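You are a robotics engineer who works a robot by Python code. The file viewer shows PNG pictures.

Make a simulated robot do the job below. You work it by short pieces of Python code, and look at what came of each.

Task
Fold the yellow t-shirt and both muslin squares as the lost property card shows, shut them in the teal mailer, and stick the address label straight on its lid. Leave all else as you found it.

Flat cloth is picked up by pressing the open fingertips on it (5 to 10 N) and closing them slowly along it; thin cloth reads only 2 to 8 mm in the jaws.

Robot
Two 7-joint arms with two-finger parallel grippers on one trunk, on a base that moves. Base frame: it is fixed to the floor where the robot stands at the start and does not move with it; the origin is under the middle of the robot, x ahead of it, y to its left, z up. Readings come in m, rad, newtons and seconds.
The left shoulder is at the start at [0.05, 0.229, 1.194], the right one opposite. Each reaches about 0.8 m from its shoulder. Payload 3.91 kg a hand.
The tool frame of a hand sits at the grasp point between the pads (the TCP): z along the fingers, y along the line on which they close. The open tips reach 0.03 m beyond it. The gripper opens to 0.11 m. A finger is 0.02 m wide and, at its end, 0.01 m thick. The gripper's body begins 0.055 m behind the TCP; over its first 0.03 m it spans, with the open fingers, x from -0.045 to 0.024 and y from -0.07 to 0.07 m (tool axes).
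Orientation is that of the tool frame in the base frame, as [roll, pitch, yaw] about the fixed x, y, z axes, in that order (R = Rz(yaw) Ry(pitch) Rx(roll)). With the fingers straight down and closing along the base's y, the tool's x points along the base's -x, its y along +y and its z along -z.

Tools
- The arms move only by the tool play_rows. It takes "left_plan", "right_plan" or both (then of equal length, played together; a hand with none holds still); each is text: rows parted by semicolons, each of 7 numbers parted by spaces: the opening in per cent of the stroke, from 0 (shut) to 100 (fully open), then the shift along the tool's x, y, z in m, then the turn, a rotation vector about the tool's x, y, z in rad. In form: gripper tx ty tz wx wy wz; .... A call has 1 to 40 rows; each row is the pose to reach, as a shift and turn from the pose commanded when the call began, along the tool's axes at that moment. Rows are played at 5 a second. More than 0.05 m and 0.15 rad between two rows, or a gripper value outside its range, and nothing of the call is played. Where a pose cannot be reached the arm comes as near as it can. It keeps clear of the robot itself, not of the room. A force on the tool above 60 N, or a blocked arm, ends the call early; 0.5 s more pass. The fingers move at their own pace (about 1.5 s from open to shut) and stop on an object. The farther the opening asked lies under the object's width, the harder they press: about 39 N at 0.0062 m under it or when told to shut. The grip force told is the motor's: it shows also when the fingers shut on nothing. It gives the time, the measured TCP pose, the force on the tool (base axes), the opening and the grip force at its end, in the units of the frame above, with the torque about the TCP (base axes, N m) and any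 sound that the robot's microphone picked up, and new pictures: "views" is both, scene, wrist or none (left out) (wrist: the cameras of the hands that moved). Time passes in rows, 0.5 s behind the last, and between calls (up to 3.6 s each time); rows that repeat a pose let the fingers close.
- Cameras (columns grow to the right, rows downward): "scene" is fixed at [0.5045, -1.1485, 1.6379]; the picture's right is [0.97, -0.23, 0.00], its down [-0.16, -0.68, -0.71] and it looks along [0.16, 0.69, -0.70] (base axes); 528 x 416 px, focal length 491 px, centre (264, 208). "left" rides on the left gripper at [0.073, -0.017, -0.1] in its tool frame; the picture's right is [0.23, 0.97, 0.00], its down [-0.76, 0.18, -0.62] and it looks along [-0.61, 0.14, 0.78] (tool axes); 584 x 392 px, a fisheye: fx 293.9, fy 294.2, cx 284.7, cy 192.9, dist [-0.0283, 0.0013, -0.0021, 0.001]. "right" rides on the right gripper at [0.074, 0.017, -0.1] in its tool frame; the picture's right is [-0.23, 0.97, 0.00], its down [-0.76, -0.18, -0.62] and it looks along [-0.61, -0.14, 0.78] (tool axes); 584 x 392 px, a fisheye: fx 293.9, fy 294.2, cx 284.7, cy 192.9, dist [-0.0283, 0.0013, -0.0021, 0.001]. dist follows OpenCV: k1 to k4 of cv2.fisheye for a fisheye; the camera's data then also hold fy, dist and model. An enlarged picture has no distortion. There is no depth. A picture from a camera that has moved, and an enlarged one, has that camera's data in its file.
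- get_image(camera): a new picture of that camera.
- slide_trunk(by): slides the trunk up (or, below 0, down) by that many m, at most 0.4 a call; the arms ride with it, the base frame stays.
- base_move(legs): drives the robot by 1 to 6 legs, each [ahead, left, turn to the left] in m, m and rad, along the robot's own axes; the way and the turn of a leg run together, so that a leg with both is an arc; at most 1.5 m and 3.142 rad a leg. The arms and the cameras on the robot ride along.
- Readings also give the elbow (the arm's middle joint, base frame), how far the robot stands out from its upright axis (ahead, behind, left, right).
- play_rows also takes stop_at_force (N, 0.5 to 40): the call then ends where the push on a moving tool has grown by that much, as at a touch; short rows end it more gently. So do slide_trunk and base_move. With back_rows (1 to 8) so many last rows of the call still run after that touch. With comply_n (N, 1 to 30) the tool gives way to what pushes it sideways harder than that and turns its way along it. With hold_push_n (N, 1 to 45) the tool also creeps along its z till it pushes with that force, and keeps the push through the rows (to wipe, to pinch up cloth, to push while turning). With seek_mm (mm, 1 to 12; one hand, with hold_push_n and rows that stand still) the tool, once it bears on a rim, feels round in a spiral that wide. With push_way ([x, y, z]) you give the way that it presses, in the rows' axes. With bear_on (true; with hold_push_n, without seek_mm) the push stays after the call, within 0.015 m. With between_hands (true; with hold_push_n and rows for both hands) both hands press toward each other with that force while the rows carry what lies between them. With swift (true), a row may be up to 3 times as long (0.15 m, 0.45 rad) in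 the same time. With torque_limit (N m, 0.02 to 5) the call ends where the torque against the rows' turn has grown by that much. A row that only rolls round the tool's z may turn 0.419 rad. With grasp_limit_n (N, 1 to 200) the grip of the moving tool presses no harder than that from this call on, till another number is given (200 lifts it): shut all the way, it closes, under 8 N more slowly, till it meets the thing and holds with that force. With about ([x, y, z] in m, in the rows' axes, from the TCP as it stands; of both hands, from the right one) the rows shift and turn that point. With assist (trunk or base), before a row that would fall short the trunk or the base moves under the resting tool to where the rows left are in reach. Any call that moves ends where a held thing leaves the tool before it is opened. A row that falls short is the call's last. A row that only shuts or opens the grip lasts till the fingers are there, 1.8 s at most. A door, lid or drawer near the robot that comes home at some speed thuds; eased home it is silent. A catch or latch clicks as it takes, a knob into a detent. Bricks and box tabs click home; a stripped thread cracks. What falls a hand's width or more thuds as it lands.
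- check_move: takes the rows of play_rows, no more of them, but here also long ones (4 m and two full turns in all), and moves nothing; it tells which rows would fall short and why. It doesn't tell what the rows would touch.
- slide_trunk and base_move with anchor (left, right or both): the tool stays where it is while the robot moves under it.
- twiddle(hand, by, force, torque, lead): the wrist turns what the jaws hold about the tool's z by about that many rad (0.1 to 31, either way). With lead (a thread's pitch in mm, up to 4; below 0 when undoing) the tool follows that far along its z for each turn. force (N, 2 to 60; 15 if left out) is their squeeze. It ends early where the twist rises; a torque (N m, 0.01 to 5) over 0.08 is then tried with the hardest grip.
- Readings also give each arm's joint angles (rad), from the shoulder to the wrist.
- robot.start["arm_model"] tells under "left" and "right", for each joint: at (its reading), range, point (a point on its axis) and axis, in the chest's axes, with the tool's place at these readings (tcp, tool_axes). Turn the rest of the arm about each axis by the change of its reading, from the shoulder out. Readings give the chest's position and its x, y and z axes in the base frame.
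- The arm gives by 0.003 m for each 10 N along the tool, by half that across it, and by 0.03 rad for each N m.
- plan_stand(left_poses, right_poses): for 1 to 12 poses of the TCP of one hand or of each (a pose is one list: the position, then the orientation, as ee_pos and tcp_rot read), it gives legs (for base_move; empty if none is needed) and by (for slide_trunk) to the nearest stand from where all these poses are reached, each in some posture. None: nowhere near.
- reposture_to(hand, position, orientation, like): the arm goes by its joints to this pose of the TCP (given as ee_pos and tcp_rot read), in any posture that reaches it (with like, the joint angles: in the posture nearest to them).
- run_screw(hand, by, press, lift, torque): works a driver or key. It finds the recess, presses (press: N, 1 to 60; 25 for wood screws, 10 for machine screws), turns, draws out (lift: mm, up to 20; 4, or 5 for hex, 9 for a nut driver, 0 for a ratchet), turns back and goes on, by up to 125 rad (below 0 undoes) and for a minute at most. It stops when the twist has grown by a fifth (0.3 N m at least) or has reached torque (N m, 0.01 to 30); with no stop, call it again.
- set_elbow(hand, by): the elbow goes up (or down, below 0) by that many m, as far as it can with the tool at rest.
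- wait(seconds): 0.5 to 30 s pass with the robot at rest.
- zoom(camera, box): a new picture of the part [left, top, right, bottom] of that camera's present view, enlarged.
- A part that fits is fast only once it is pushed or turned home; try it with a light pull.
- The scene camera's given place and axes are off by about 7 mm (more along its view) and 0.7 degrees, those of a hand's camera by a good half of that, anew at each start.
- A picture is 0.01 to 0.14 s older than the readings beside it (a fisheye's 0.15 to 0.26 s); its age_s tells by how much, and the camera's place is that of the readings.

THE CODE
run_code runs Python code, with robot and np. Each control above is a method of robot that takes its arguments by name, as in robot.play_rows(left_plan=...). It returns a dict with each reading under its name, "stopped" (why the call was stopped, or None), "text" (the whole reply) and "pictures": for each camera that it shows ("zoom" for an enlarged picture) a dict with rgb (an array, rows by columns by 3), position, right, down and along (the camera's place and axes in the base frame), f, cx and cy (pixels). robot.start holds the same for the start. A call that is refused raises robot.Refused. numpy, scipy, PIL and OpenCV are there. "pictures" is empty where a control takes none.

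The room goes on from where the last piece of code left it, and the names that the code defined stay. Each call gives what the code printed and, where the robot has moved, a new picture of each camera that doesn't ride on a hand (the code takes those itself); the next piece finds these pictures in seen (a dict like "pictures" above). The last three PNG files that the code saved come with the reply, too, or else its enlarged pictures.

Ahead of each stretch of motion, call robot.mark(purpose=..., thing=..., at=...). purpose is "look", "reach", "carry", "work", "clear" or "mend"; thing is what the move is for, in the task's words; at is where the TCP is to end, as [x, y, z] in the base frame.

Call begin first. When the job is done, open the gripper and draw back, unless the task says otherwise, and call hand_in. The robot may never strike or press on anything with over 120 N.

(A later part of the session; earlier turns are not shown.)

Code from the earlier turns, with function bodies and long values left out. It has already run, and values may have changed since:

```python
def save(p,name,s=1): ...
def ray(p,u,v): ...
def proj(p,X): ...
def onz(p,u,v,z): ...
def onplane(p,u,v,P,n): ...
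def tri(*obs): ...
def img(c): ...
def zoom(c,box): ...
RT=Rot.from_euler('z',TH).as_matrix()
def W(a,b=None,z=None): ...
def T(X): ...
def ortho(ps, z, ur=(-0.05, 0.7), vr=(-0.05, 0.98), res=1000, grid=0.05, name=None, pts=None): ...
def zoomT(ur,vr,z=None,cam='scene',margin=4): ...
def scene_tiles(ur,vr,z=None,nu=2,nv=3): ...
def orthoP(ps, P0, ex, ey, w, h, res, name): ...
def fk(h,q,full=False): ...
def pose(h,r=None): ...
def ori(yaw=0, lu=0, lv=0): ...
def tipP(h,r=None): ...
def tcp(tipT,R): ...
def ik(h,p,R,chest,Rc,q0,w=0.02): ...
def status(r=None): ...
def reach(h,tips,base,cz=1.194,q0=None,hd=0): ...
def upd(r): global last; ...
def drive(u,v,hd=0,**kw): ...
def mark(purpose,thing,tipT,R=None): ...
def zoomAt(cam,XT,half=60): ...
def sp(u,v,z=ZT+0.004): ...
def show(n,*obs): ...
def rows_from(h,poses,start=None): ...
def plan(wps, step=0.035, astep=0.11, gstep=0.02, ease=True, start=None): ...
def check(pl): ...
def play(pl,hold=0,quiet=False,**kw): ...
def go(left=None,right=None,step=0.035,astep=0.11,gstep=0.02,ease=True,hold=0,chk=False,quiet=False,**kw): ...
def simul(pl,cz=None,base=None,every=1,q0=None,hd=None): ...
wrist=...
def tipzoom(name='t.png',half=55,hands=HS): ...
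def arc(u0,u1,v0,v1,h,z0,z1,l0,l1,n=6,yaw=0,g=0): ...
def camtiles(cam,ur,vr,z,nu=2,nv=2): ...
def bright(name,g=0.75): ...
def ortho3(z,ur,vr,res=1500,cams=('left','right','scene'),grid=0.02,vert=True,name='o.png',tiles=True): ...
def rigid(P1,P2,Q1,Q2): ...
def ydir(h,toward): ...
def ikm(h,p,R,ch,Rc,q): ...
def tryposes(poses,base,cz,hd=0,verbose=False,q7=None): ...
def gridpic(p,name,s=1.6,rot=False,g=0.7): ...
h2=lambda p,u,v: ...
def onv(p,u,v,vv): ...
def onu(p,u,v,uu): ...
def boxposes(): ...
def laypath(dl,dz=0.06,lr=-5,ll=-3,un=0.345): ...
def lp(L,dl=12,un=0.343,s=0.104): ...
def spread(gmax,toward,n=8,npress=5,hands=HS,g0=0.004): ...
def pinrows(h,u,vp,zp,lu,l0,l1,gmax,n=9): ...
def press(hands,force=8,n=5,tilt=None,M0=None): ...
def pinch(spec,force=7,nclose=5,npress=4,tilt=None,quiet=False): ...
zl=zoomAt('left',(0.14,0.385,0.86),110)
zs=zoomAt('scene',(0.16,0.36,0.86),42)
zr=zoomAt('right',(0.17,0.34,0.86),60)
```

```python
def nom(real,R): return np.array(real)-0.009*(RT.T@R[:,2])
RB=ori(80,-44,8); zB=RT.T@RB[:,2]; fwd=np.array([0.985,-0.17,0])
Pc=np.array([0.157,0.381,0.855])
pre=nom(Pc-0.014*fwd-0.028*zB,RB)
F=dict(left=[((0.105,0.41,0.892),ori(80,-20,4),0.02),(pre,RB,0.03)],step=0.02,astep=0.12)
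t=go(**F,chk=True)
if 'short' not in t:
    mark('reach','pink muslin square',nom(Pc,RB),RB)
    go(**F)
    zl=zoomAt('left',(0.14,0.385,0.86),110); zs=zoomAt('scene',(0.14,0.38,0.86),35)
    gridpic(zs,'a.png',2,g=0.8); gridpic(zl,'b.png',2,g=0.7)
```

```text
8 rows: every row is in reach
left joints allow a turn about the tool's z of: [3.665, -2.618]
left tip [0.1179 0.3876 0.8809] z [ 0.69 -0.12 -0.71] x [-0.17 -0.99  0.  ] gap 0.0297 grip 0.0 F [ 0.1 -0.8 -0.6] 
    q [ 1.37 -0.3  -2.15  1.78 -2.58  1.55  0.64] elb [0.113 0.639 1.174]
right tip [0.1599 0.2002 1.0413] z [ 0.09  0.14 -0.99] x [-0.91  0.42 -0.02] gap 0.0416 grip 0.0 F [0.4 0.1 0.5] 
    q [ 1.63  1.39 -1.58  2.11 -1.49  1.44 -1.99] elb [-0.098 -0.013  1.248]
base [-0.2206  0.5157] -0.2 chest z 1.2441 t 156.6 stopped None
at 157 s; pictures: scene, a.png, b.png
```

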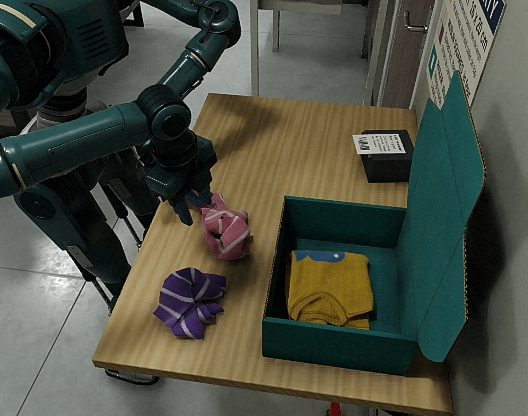

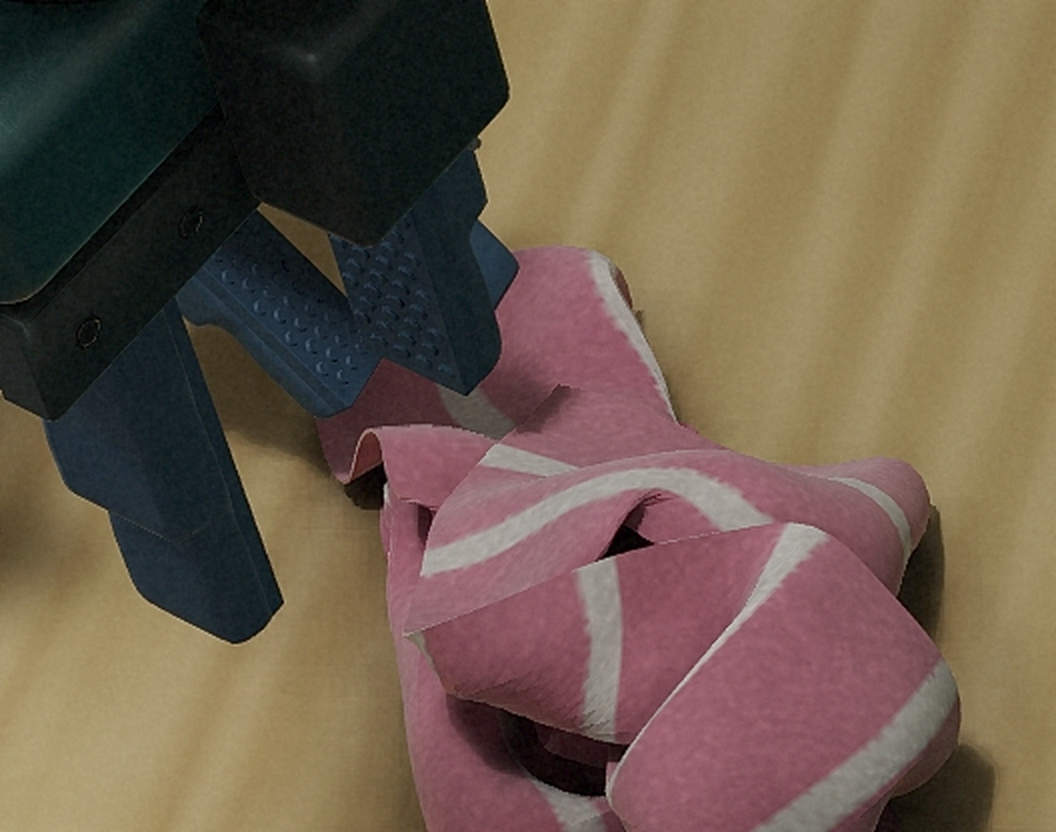

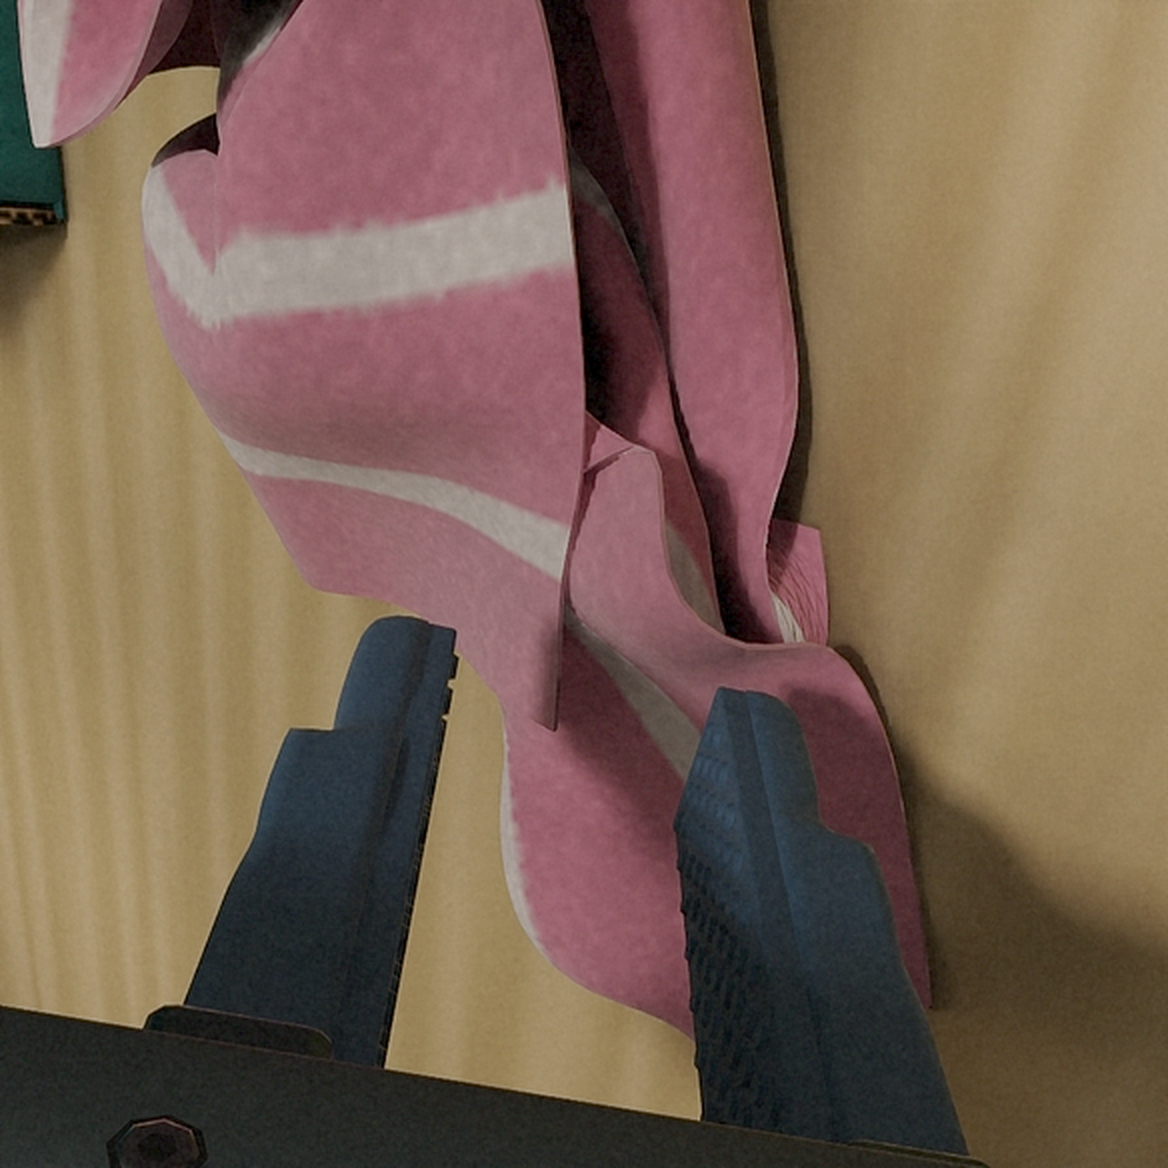

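```python
Pc=np.array([0.158,0.390,0.853])
go(left=[(nom(Pc-0.014*fwd,RB),RB,0.03),(nom(Pc-0.002*fwd,RB),RB,0.03)],step=0.012,quiet=True)
zl=zoomAt('left',(0.145,0.39,0.855),80); gridpic(zl,'b.png',1.5,g=0.7); status()
```

```text
left tip [0.1491 0.3913 0.861 ] z [ 0.69 -0.13 -0.71] x [-0.18 -0.98  0.  ] gap 0.0294 grip 0.1 F [-1.5 -0.6  5.5] 
    q [ 1.36 -0.26 -2.19  1.7  -2.61  1.44  0.61] elb [0.115 0.649 1.17 ]
right tip [0.1596 0.2003 1.0412] z [ 0.09  0.14 -0.99] x [-0.91  0.42 -0.02] gap 0.0416 grip 0.2 F [0.5 0.2 0.4] 
    q [ 1.63  1.39 -1.58  2.11 -1.49  1.44 -1.99] elb [-0.098 -0.013  1.248]
base [-0.2206  0.5157] -0.2 chest z 1.2441 t 157.8 stopped None
at 158 s; pictures: scene, b.png
```

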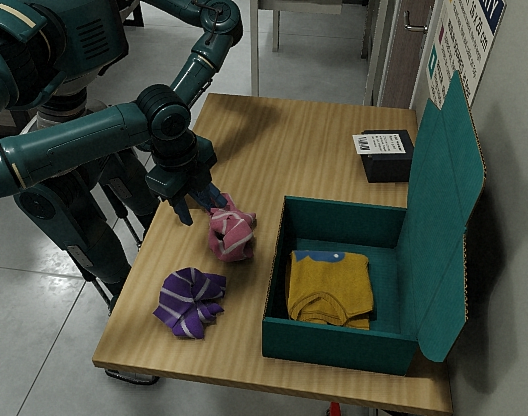

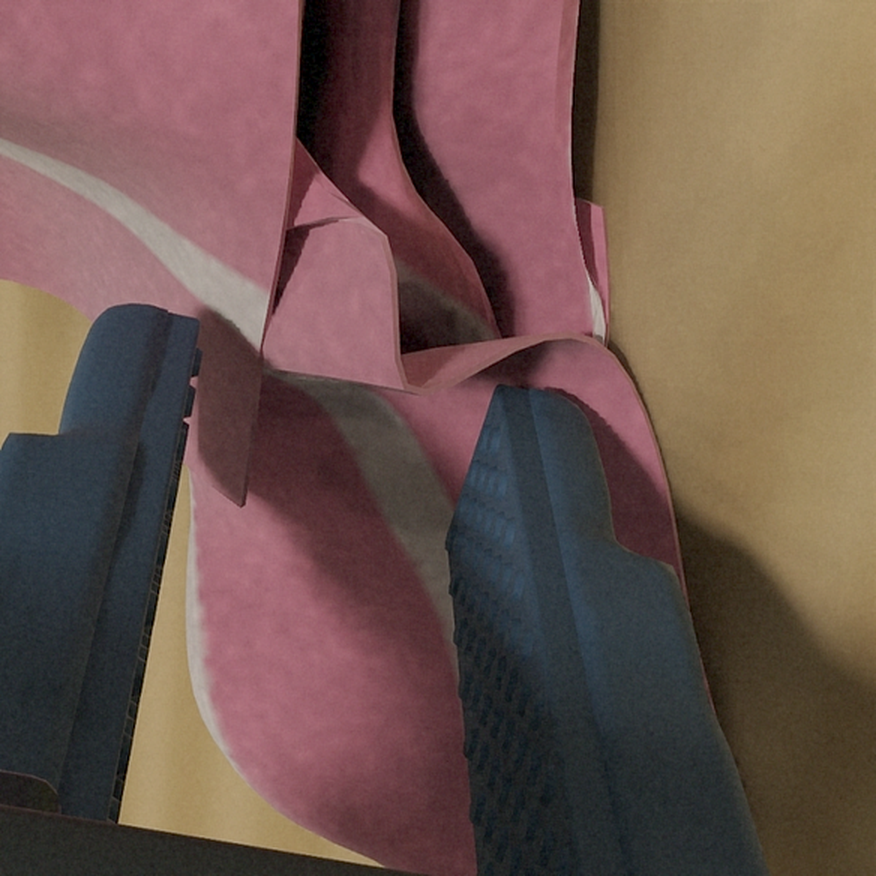

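```python
zs=zoomAt('scene',(0.155,0.39,0.855),20); gridpic(zs,'a.png',2,g=0.7)
def tool(h,X):
    p,R=pose(h); return R.T@(np.array(X)-p)
o,d=ray(zl,243/1.5,505/1.5)
for t in (0.13,0.14,0.15,0.16,0.17): print(t,tool('left',o+d*t),T(o+d*t),proj(zs,o+d*t)*2)
```

```text
0.13 [ 0.0065 -0.0121  0.0107] [0.1432 0.3859 0.8833] [412.6568 243.6936]
0.14 [ 0.0012 -0.0117  0.0193] [0.1496 0.39   0.8769] [483.7397 266.6018]
0.15 [-0.004  -0.0112  0.0278] [0.1561 0.3941 0.8705] [553.9571 289.2311]
0.16 [-0.0092 -0.0107  0.0363] [0.1626 0.3982 0.8641] [623.3248 311.5866]
0.17 [-0.0144 -0.0102  0.0448] [0.1691 0.4023 0.8577] [691.858  333.6731]
at 158 s; pictures: a.png
```

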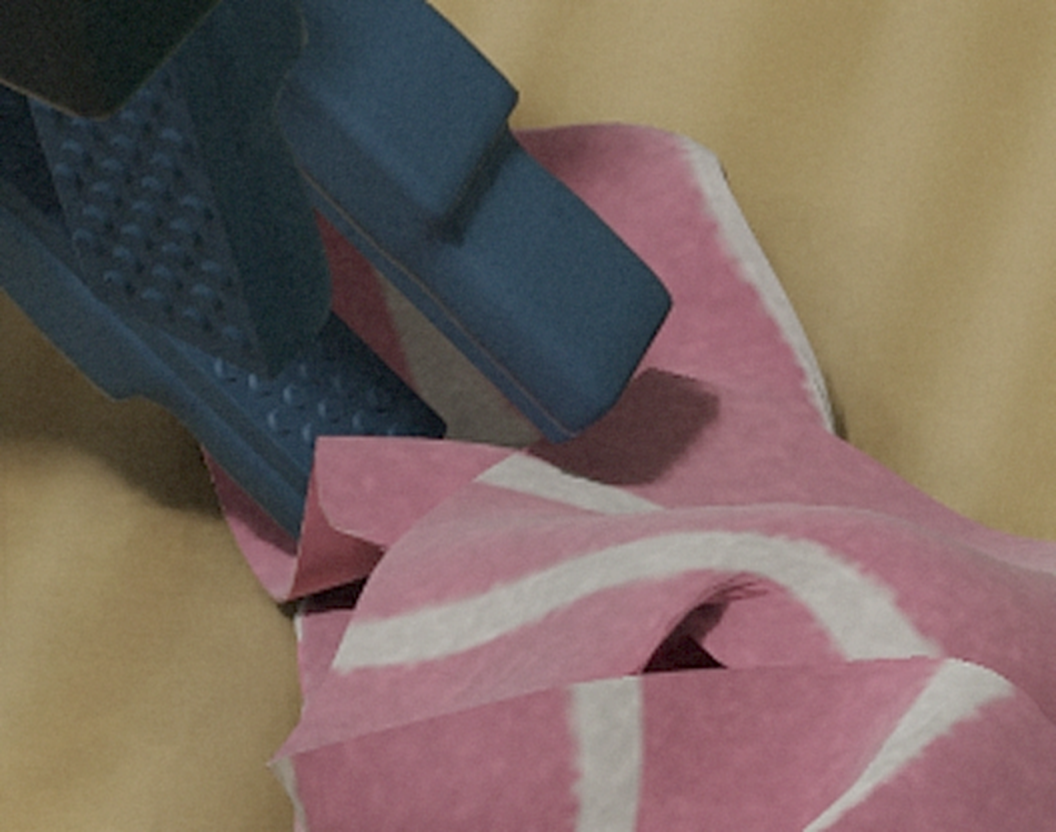

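```python
RB2=ori(80,-52,9); zB=RT.T@RB2[:,2]; yup=-(RT.T@RB2[:,1]); print(yup)
# real centre of the tips: upper tip 9 mm over the corner's height, 2 cm past it
Bc=np.array([0.165,0.399,0.860])
Pc=Bc+0.017*fwd+np.array([0,-0.007,-0.005])
p1=Pc-0.02*fwd+np.array([0,0,0.002])
go(left=[(nom(p1,RB2),RB2,0.02),(nom(Pc,RB2),RB2,0.02)],step=0.011,astep=0.08,quiet=True)
zl=zoomAt('left',tipP('left'),80); gridpic(zl,'b.png',1.5,g=0.7); status()
zs=zoomAt('scene',(0.165,0.39,0.855),20); gridpic(zs,'a.png',1.5,g=0.7)
```

```text
[ 0.5956 -0.1063  0.7962]
left tip [0.1755 0.3906 0.8601] z [ 0.79 -0.13 -0.6 ] x [-0.17 -0.99 -0.  ] gap 0.0196 grip 0.1 F [-0.9 -1.   2.3] 
    q [ 1.34 -0.29 -2.26  1.63 -2.73  1.47  0.67] elb [0.111 0.643 1.164]
right tip [0.1598 0.2003 1.0412] z [ 0.09  0.14 -0.99] x [-0.91  0.42 -0.02] gap 0.0416 grip 0.0 F [0.4 0.1 0.4] 
    q [ 1.63  1.39 -1.58  2.11 -1.49  1.44 -1.99] elb [-0.098 -0.013  1.248]
base [-0.2206  0.5157] -0.2 chest z 1.2441 t 159.4 stopped None
at 159 s; pictures: scene, b.png, a.png
```

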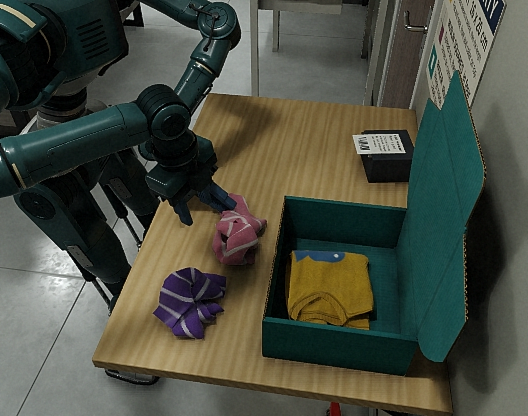

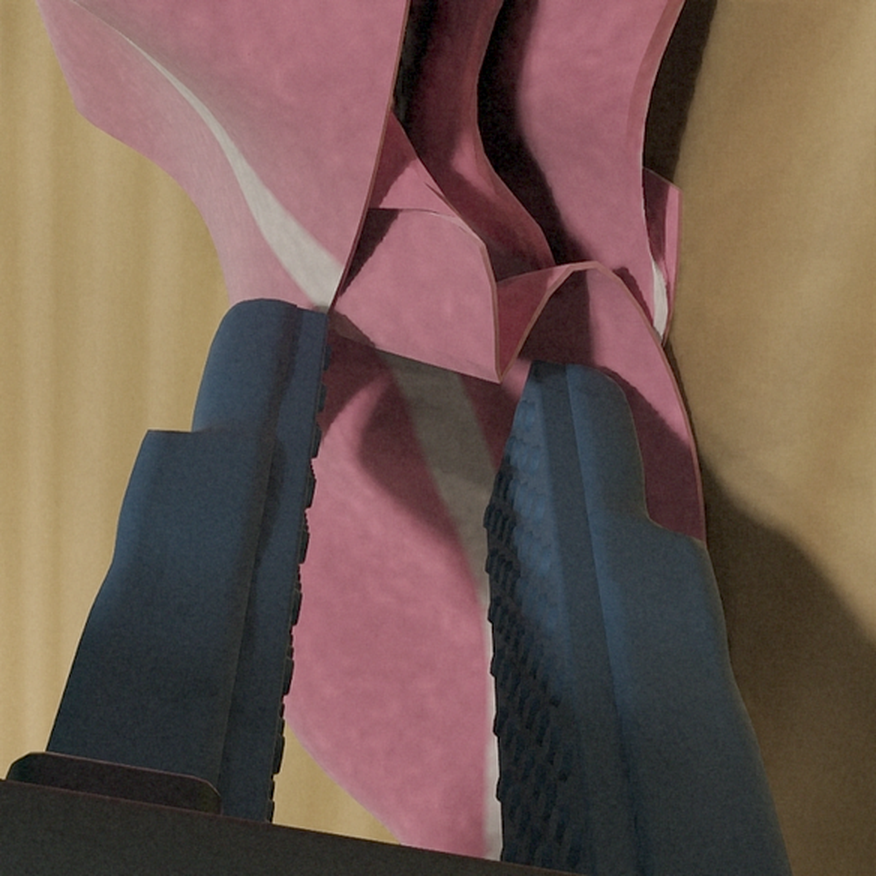

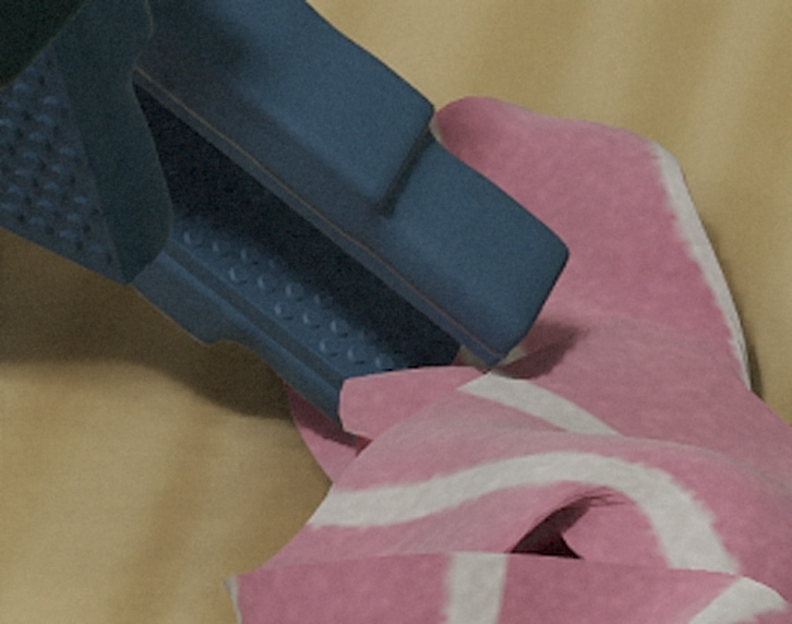

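```python
zl=zoom('left',(190,0,400,140)); gridpic(zl,'b.png',2,g=0.7)
zs=zoomAt('scene',(0.19,0.34,0.86),36); gridpic(zs,'a.png',2,g=0.7)
```

```text
at 159 s; pictures: b.png, a.png
```

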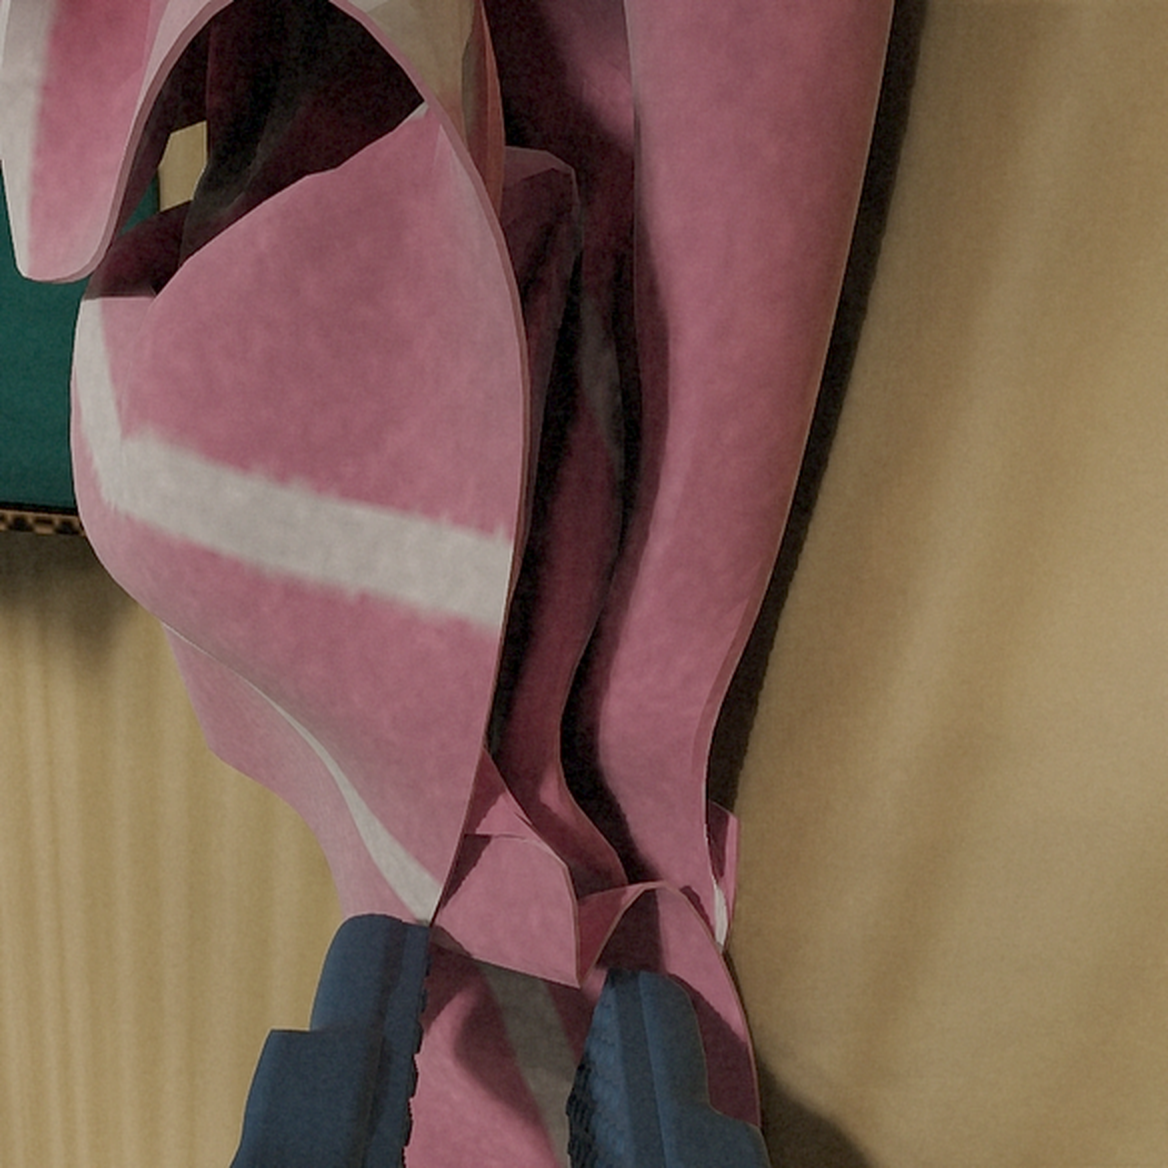

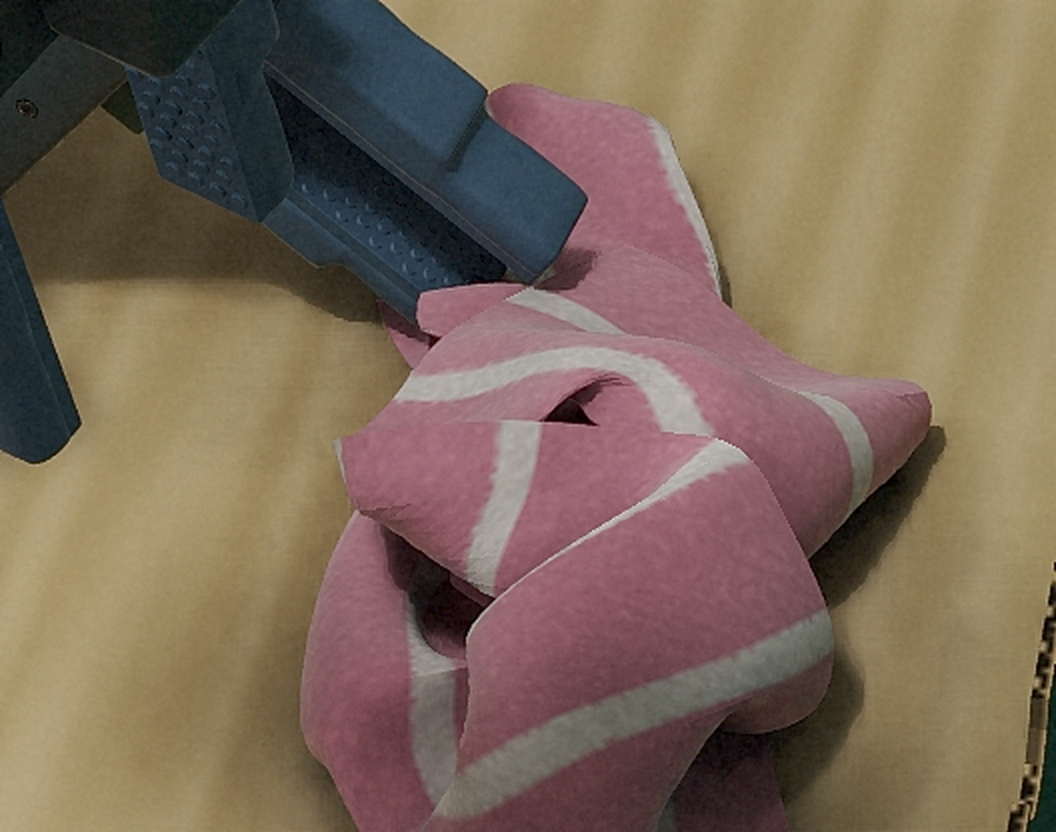

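```python
show('s2 a',h2(zs,415,372),h2(zl,500,632))
show('s2 b',h2(zs,393,400),h2(zl,512,540))
show('s2 bend',h2(zs,620,362),h2(zl,118,470))
show('s1',h2(zs,528,290),h2(zl,432,922))
show('s3',h2(zs,337,443),h2(zl,440,105))
```

```text
s2 a [0.1685 0.3423 0.8733] [0.0033, 0.0033]
s2 b [0.1664 0.3346 0.8741] [0.004, 0.004]
s2 bend [0.2093 0.3345 0.8903] [0.0034, 0.0034]
s1 [0.1834 0.3734 0.867 ] [0.0034, 0.0034]
s3 [0.1623 0.3096 0.8873] [0.0039, 0.0039]
at 159 s; pictures: none, as the robot has not moved
```

```python
RS=ori(68,-12,4)
F=dict(left=[((0.155,0.385,0.895),ori(76,-38,7),0.03),((0.172,0.35,0.915),RS,0.045),((0.179,0.343,0.869),RS,0.045)],right=[((0.155,0.17,1.05),None,None),((0.15,0.14,1.06),None,None),((0.15,0.135,1.06),None,None)],step=0.02,astep=0.12)
t=go(**F,chk=True)
if 'short' not in t:
    mark('mend','pink muslin square',(0.179,0.343,0.869),RS)
    go(**F,quiet=True)
    go(left=[(None,None,0)],gstep=0.012,hold=2)
    tipzoom(hands=('left',),half=110)
    zs=zoomAt('scene',(0.19,0.34,0.86),40); gridpic(zs,'a.png',1.5,g=0.7)
```

```text
10 rows: every row is in reach
left joints allow a turn about the tool's z of: [2.618, -3.665]
left tip [0.1793 0.343  0.868 ] z [ 0.21 -0.07 -0.98] x [-0.37 -0.93 -0.01] gap 0.0084 grip 25.2 F [ 0.2 -0.3  0. ] 
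    q [ 1.38 -0.28 -1.91  1.25 -1.89  1.18 -0.3 ] elb [0.115 0.642 1.181]
right tip [0.1504 0.1354 1.0601] z [ 0.09  0.14 -0.99] x [-0.91  0.42 -0.02] gap 0.0416 grip 0.1 F [0.2 0.2 0.6] 
    q [ 1.64  1.53 -1.53  2.03 -1.44  1.52 -2.21] elb [-0.141 -0.02   1.247]
base [-0.2206  0.5157] -0.2 chest z 1.244 t 164.8 stopped None
at 165 s; pictures: scene, t.png, a.png
```

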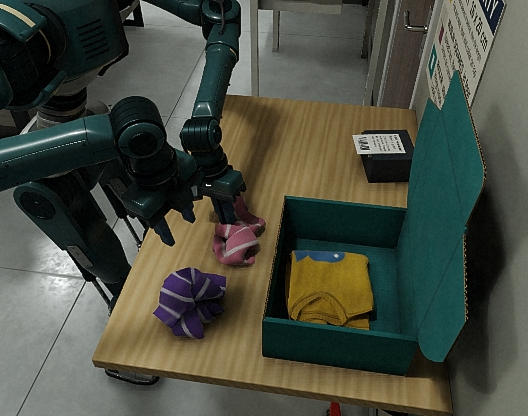

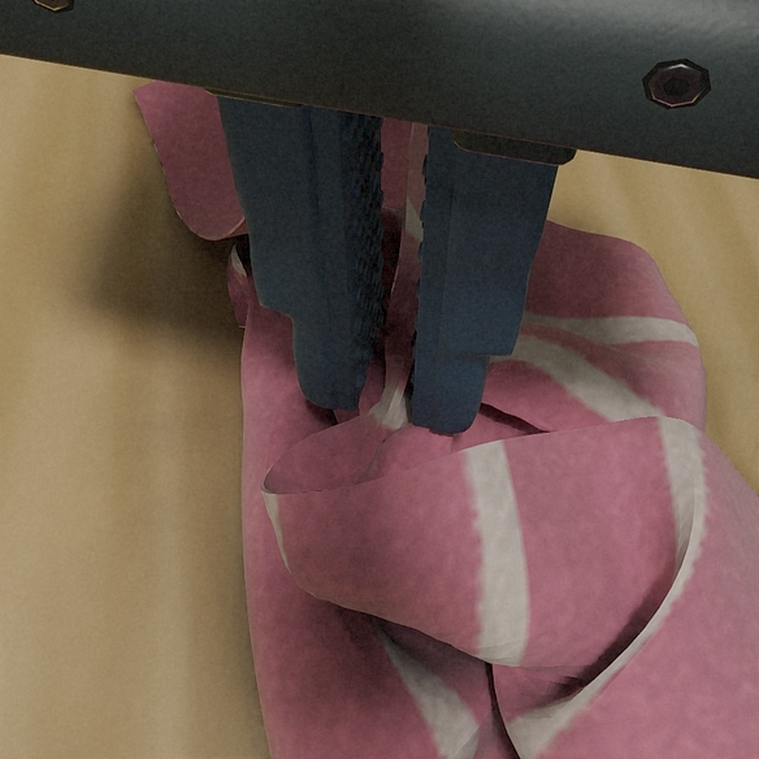

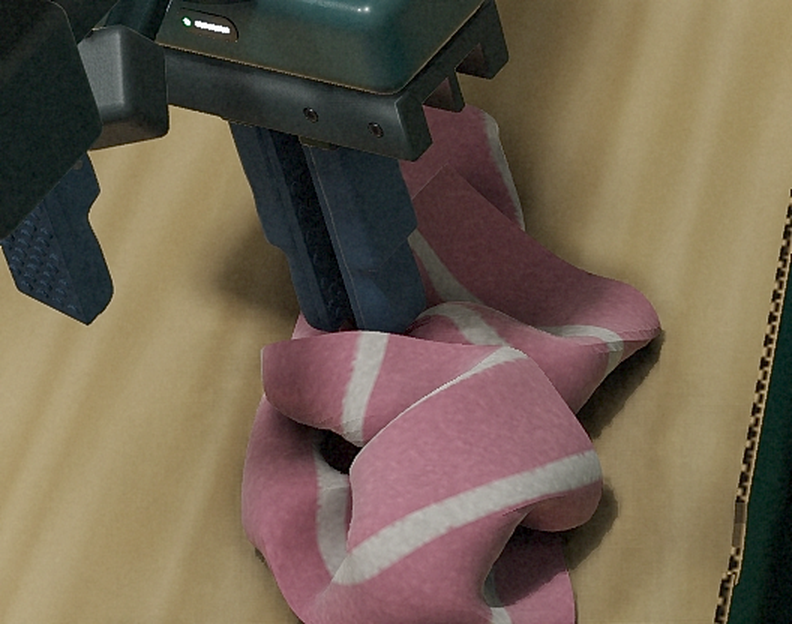

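```python
RH=ori(68,-35,30)
F=dict(left=[((0.185,0.37,0.97),ori(68,-14,8),0),((0.22,0.48,1.13),ori(68,-25,20),0),((0.26,0.60,1.245),RH,0)],step=0.03)
t=go(**F,chk=True)
if 'short' not in t:
    mark('work','pink muslin square',(0.26,0.60,1.245),RH)
    go(**F)
    zs=zoom('scene',(190,0,370,190)); gridpic(zs,'a.png',2.4,g=0.7); wrist(); bright('w.png')
```

```text
18 rows: every row is in reach
left joints allow a turn about the tool's z of: [2.269, -3.665]
left tip [0.2592 0.6023 1.2435] z [ 0.54 -0.47 -0.7 ] x [-0.45 -0.86  0.23] gap 0.008 grip 24.1 F [ 0.6 -0.7 -0.2] 
    q [ 1.88  0.88 -1.4   2.06 -1.61  1.14 -0.67] elb [0.031 0.973 1.312]
right tip [0.1506 0.1353 1.0599] z [ 0.09  0.14 -0.99] x [-0.91  0.42 -0.02] gap 0.0416 grip 0.1 F [0.3 0.1 0.3] 
    q [ 1.64  1.53 -1.53  2.03 -1.44  1.52 -2.21] elb [-0.141 -0.02   1.247]
base [-0.2206  0.5157] -0.2 chest z 1.2437 t 168.8 stopped None
at 170 s; pictures: scene, a.png, w.png
```

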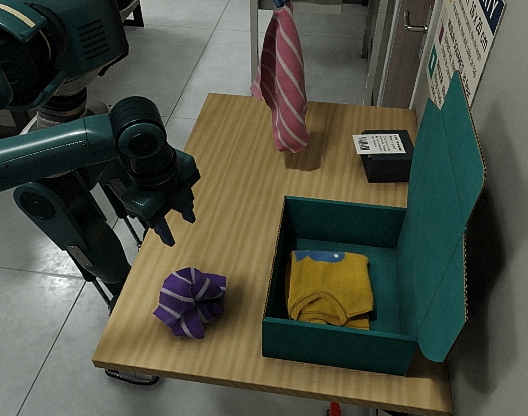

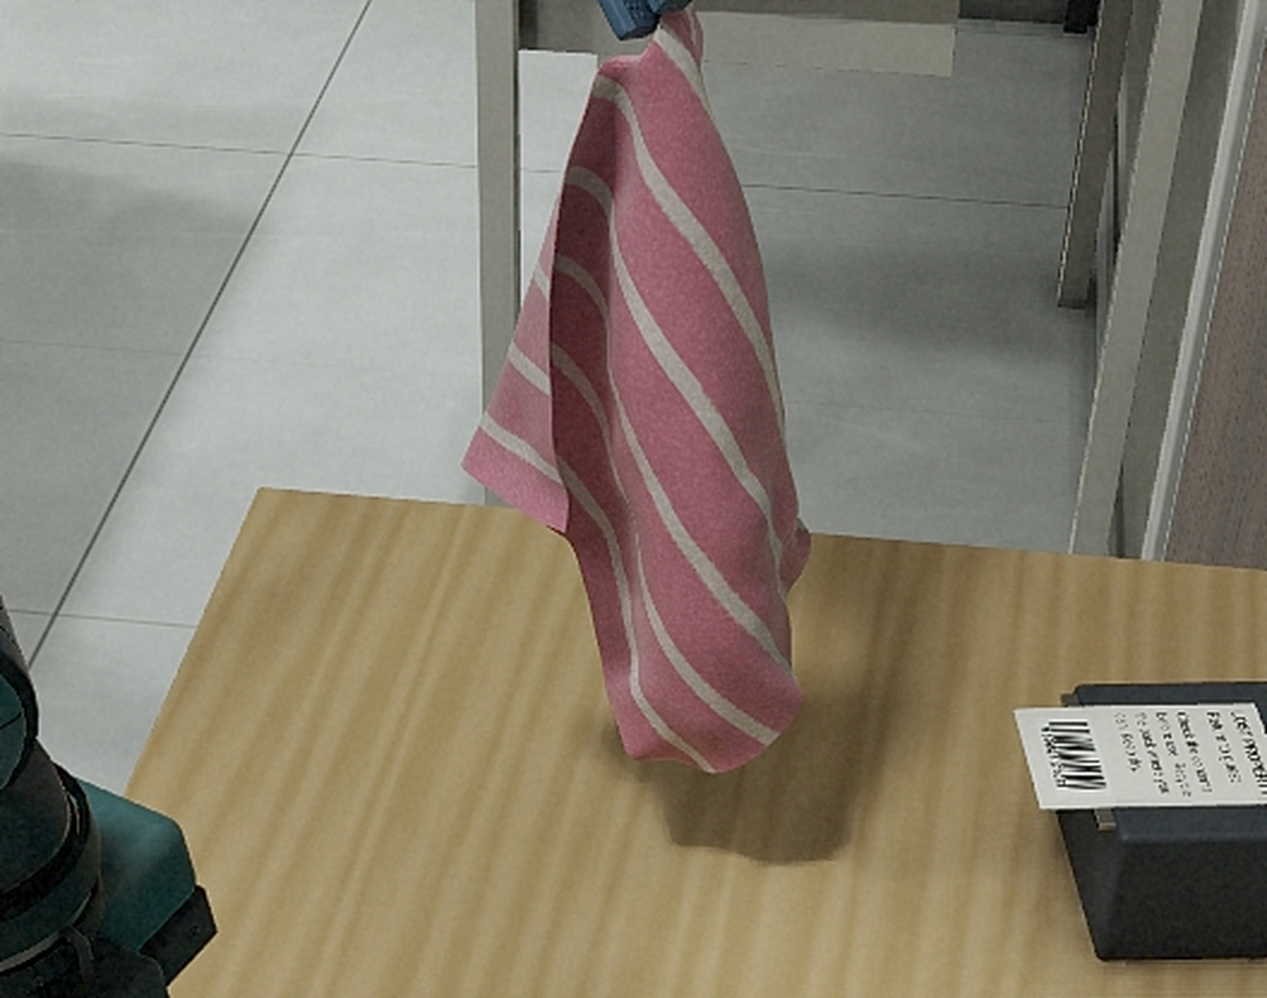

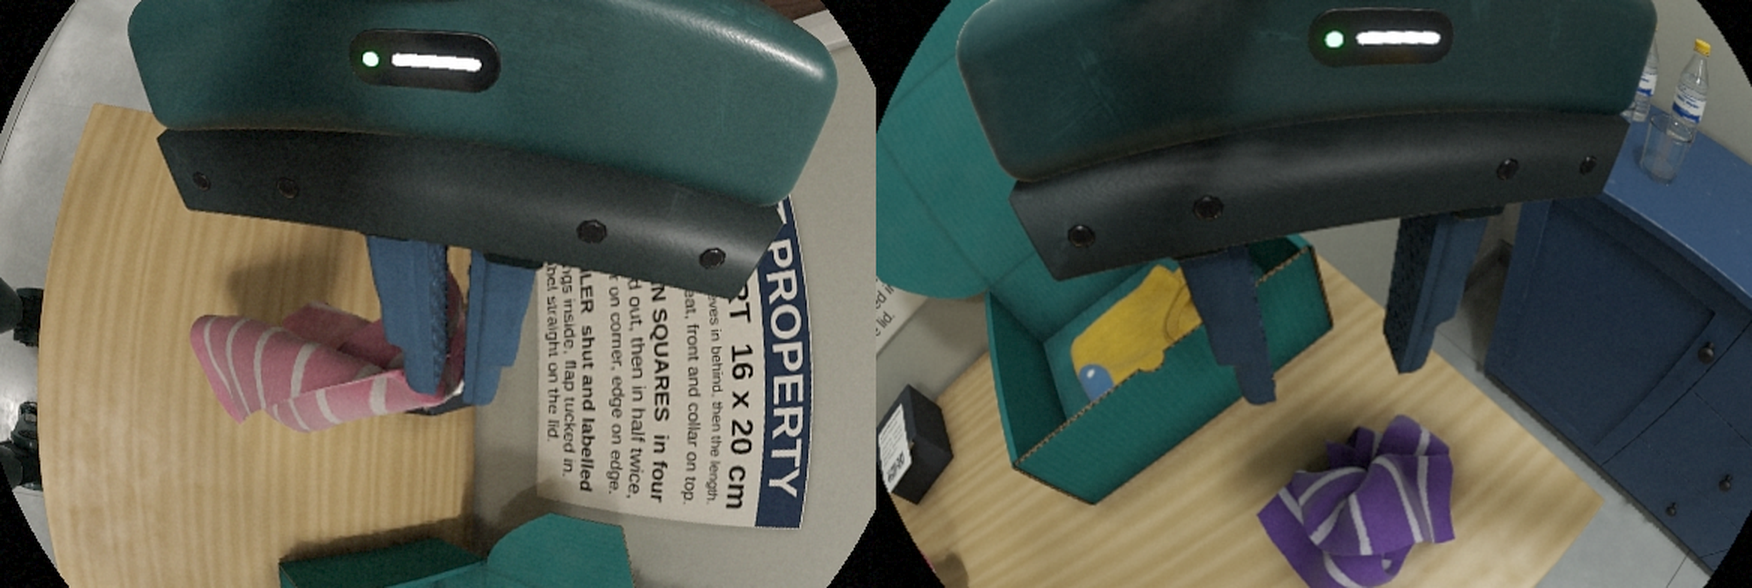

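```python
zl=zoom('left',(270,80,470,220)); gridpic(zl,'b.png',2,g=0.7)
zs=zoom('scene',(235,0,330,160)); gridpic(zs,'a.png',2.4,g=0.7)
```

```text
at 175 s; pictures: b.png, a.png
```

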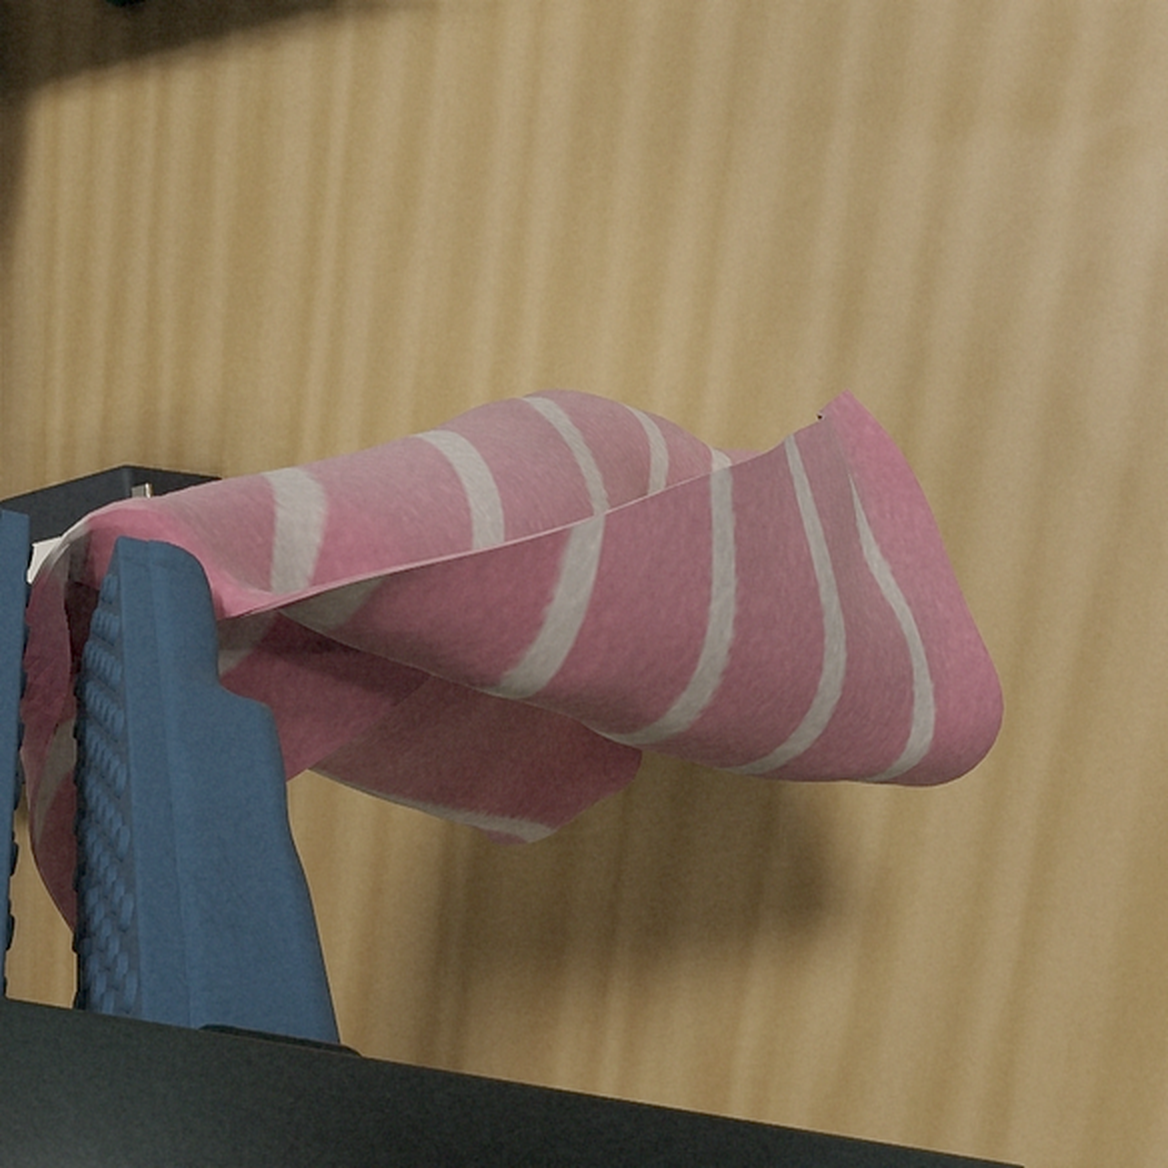

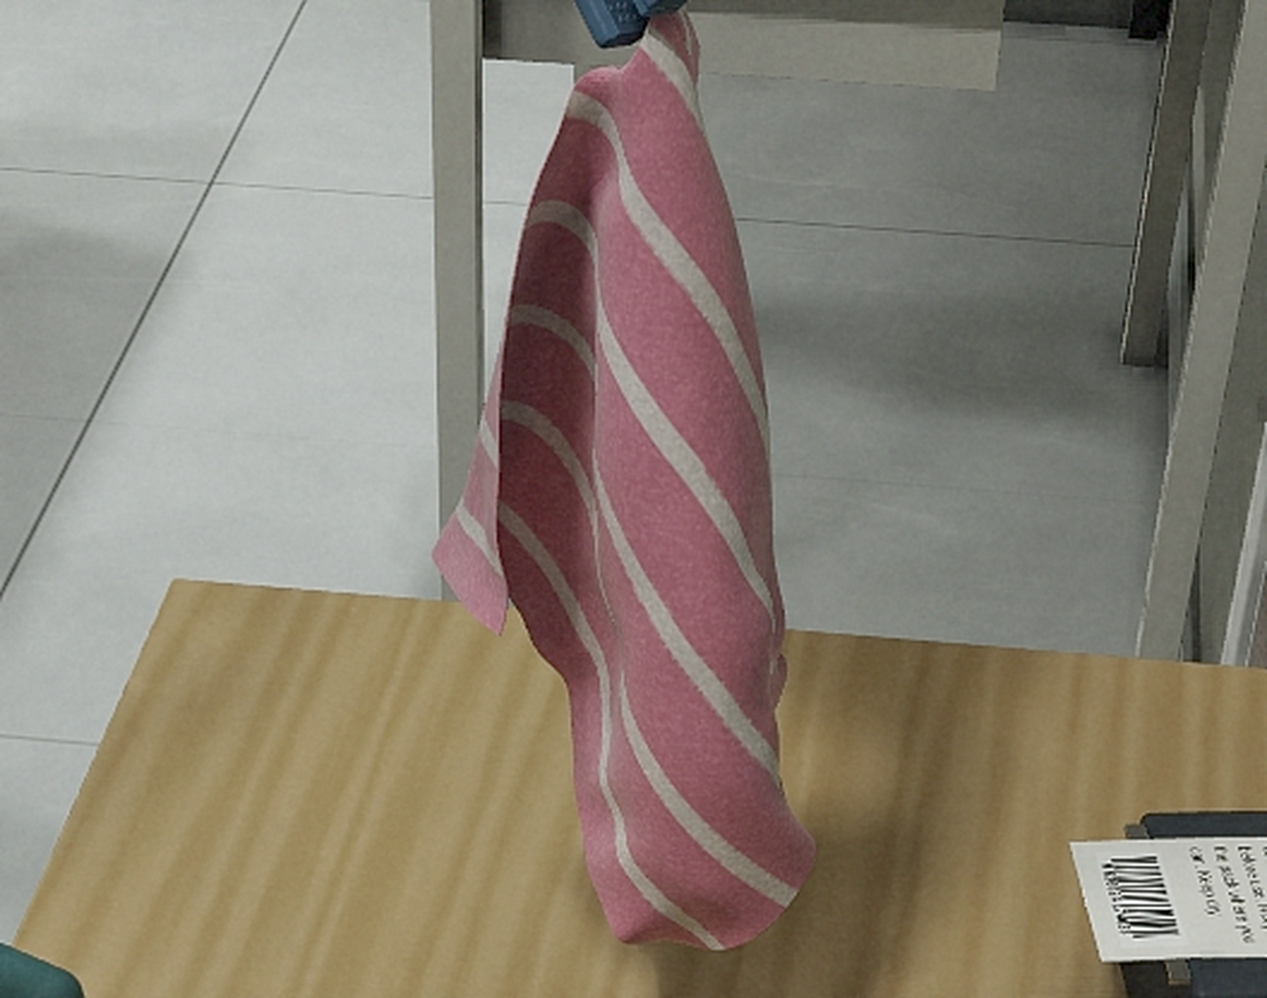

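```python
zl=zoom('left',(270,80,470,220)); gridpic(zl,'b.png',2,g=0.7)
zs=zoom('scene',(235,0,330,160)); gridpic(zs,'a.png',2.4,g=0.7)
```

```text
at 177 s; pictures: b.png, a.png
```

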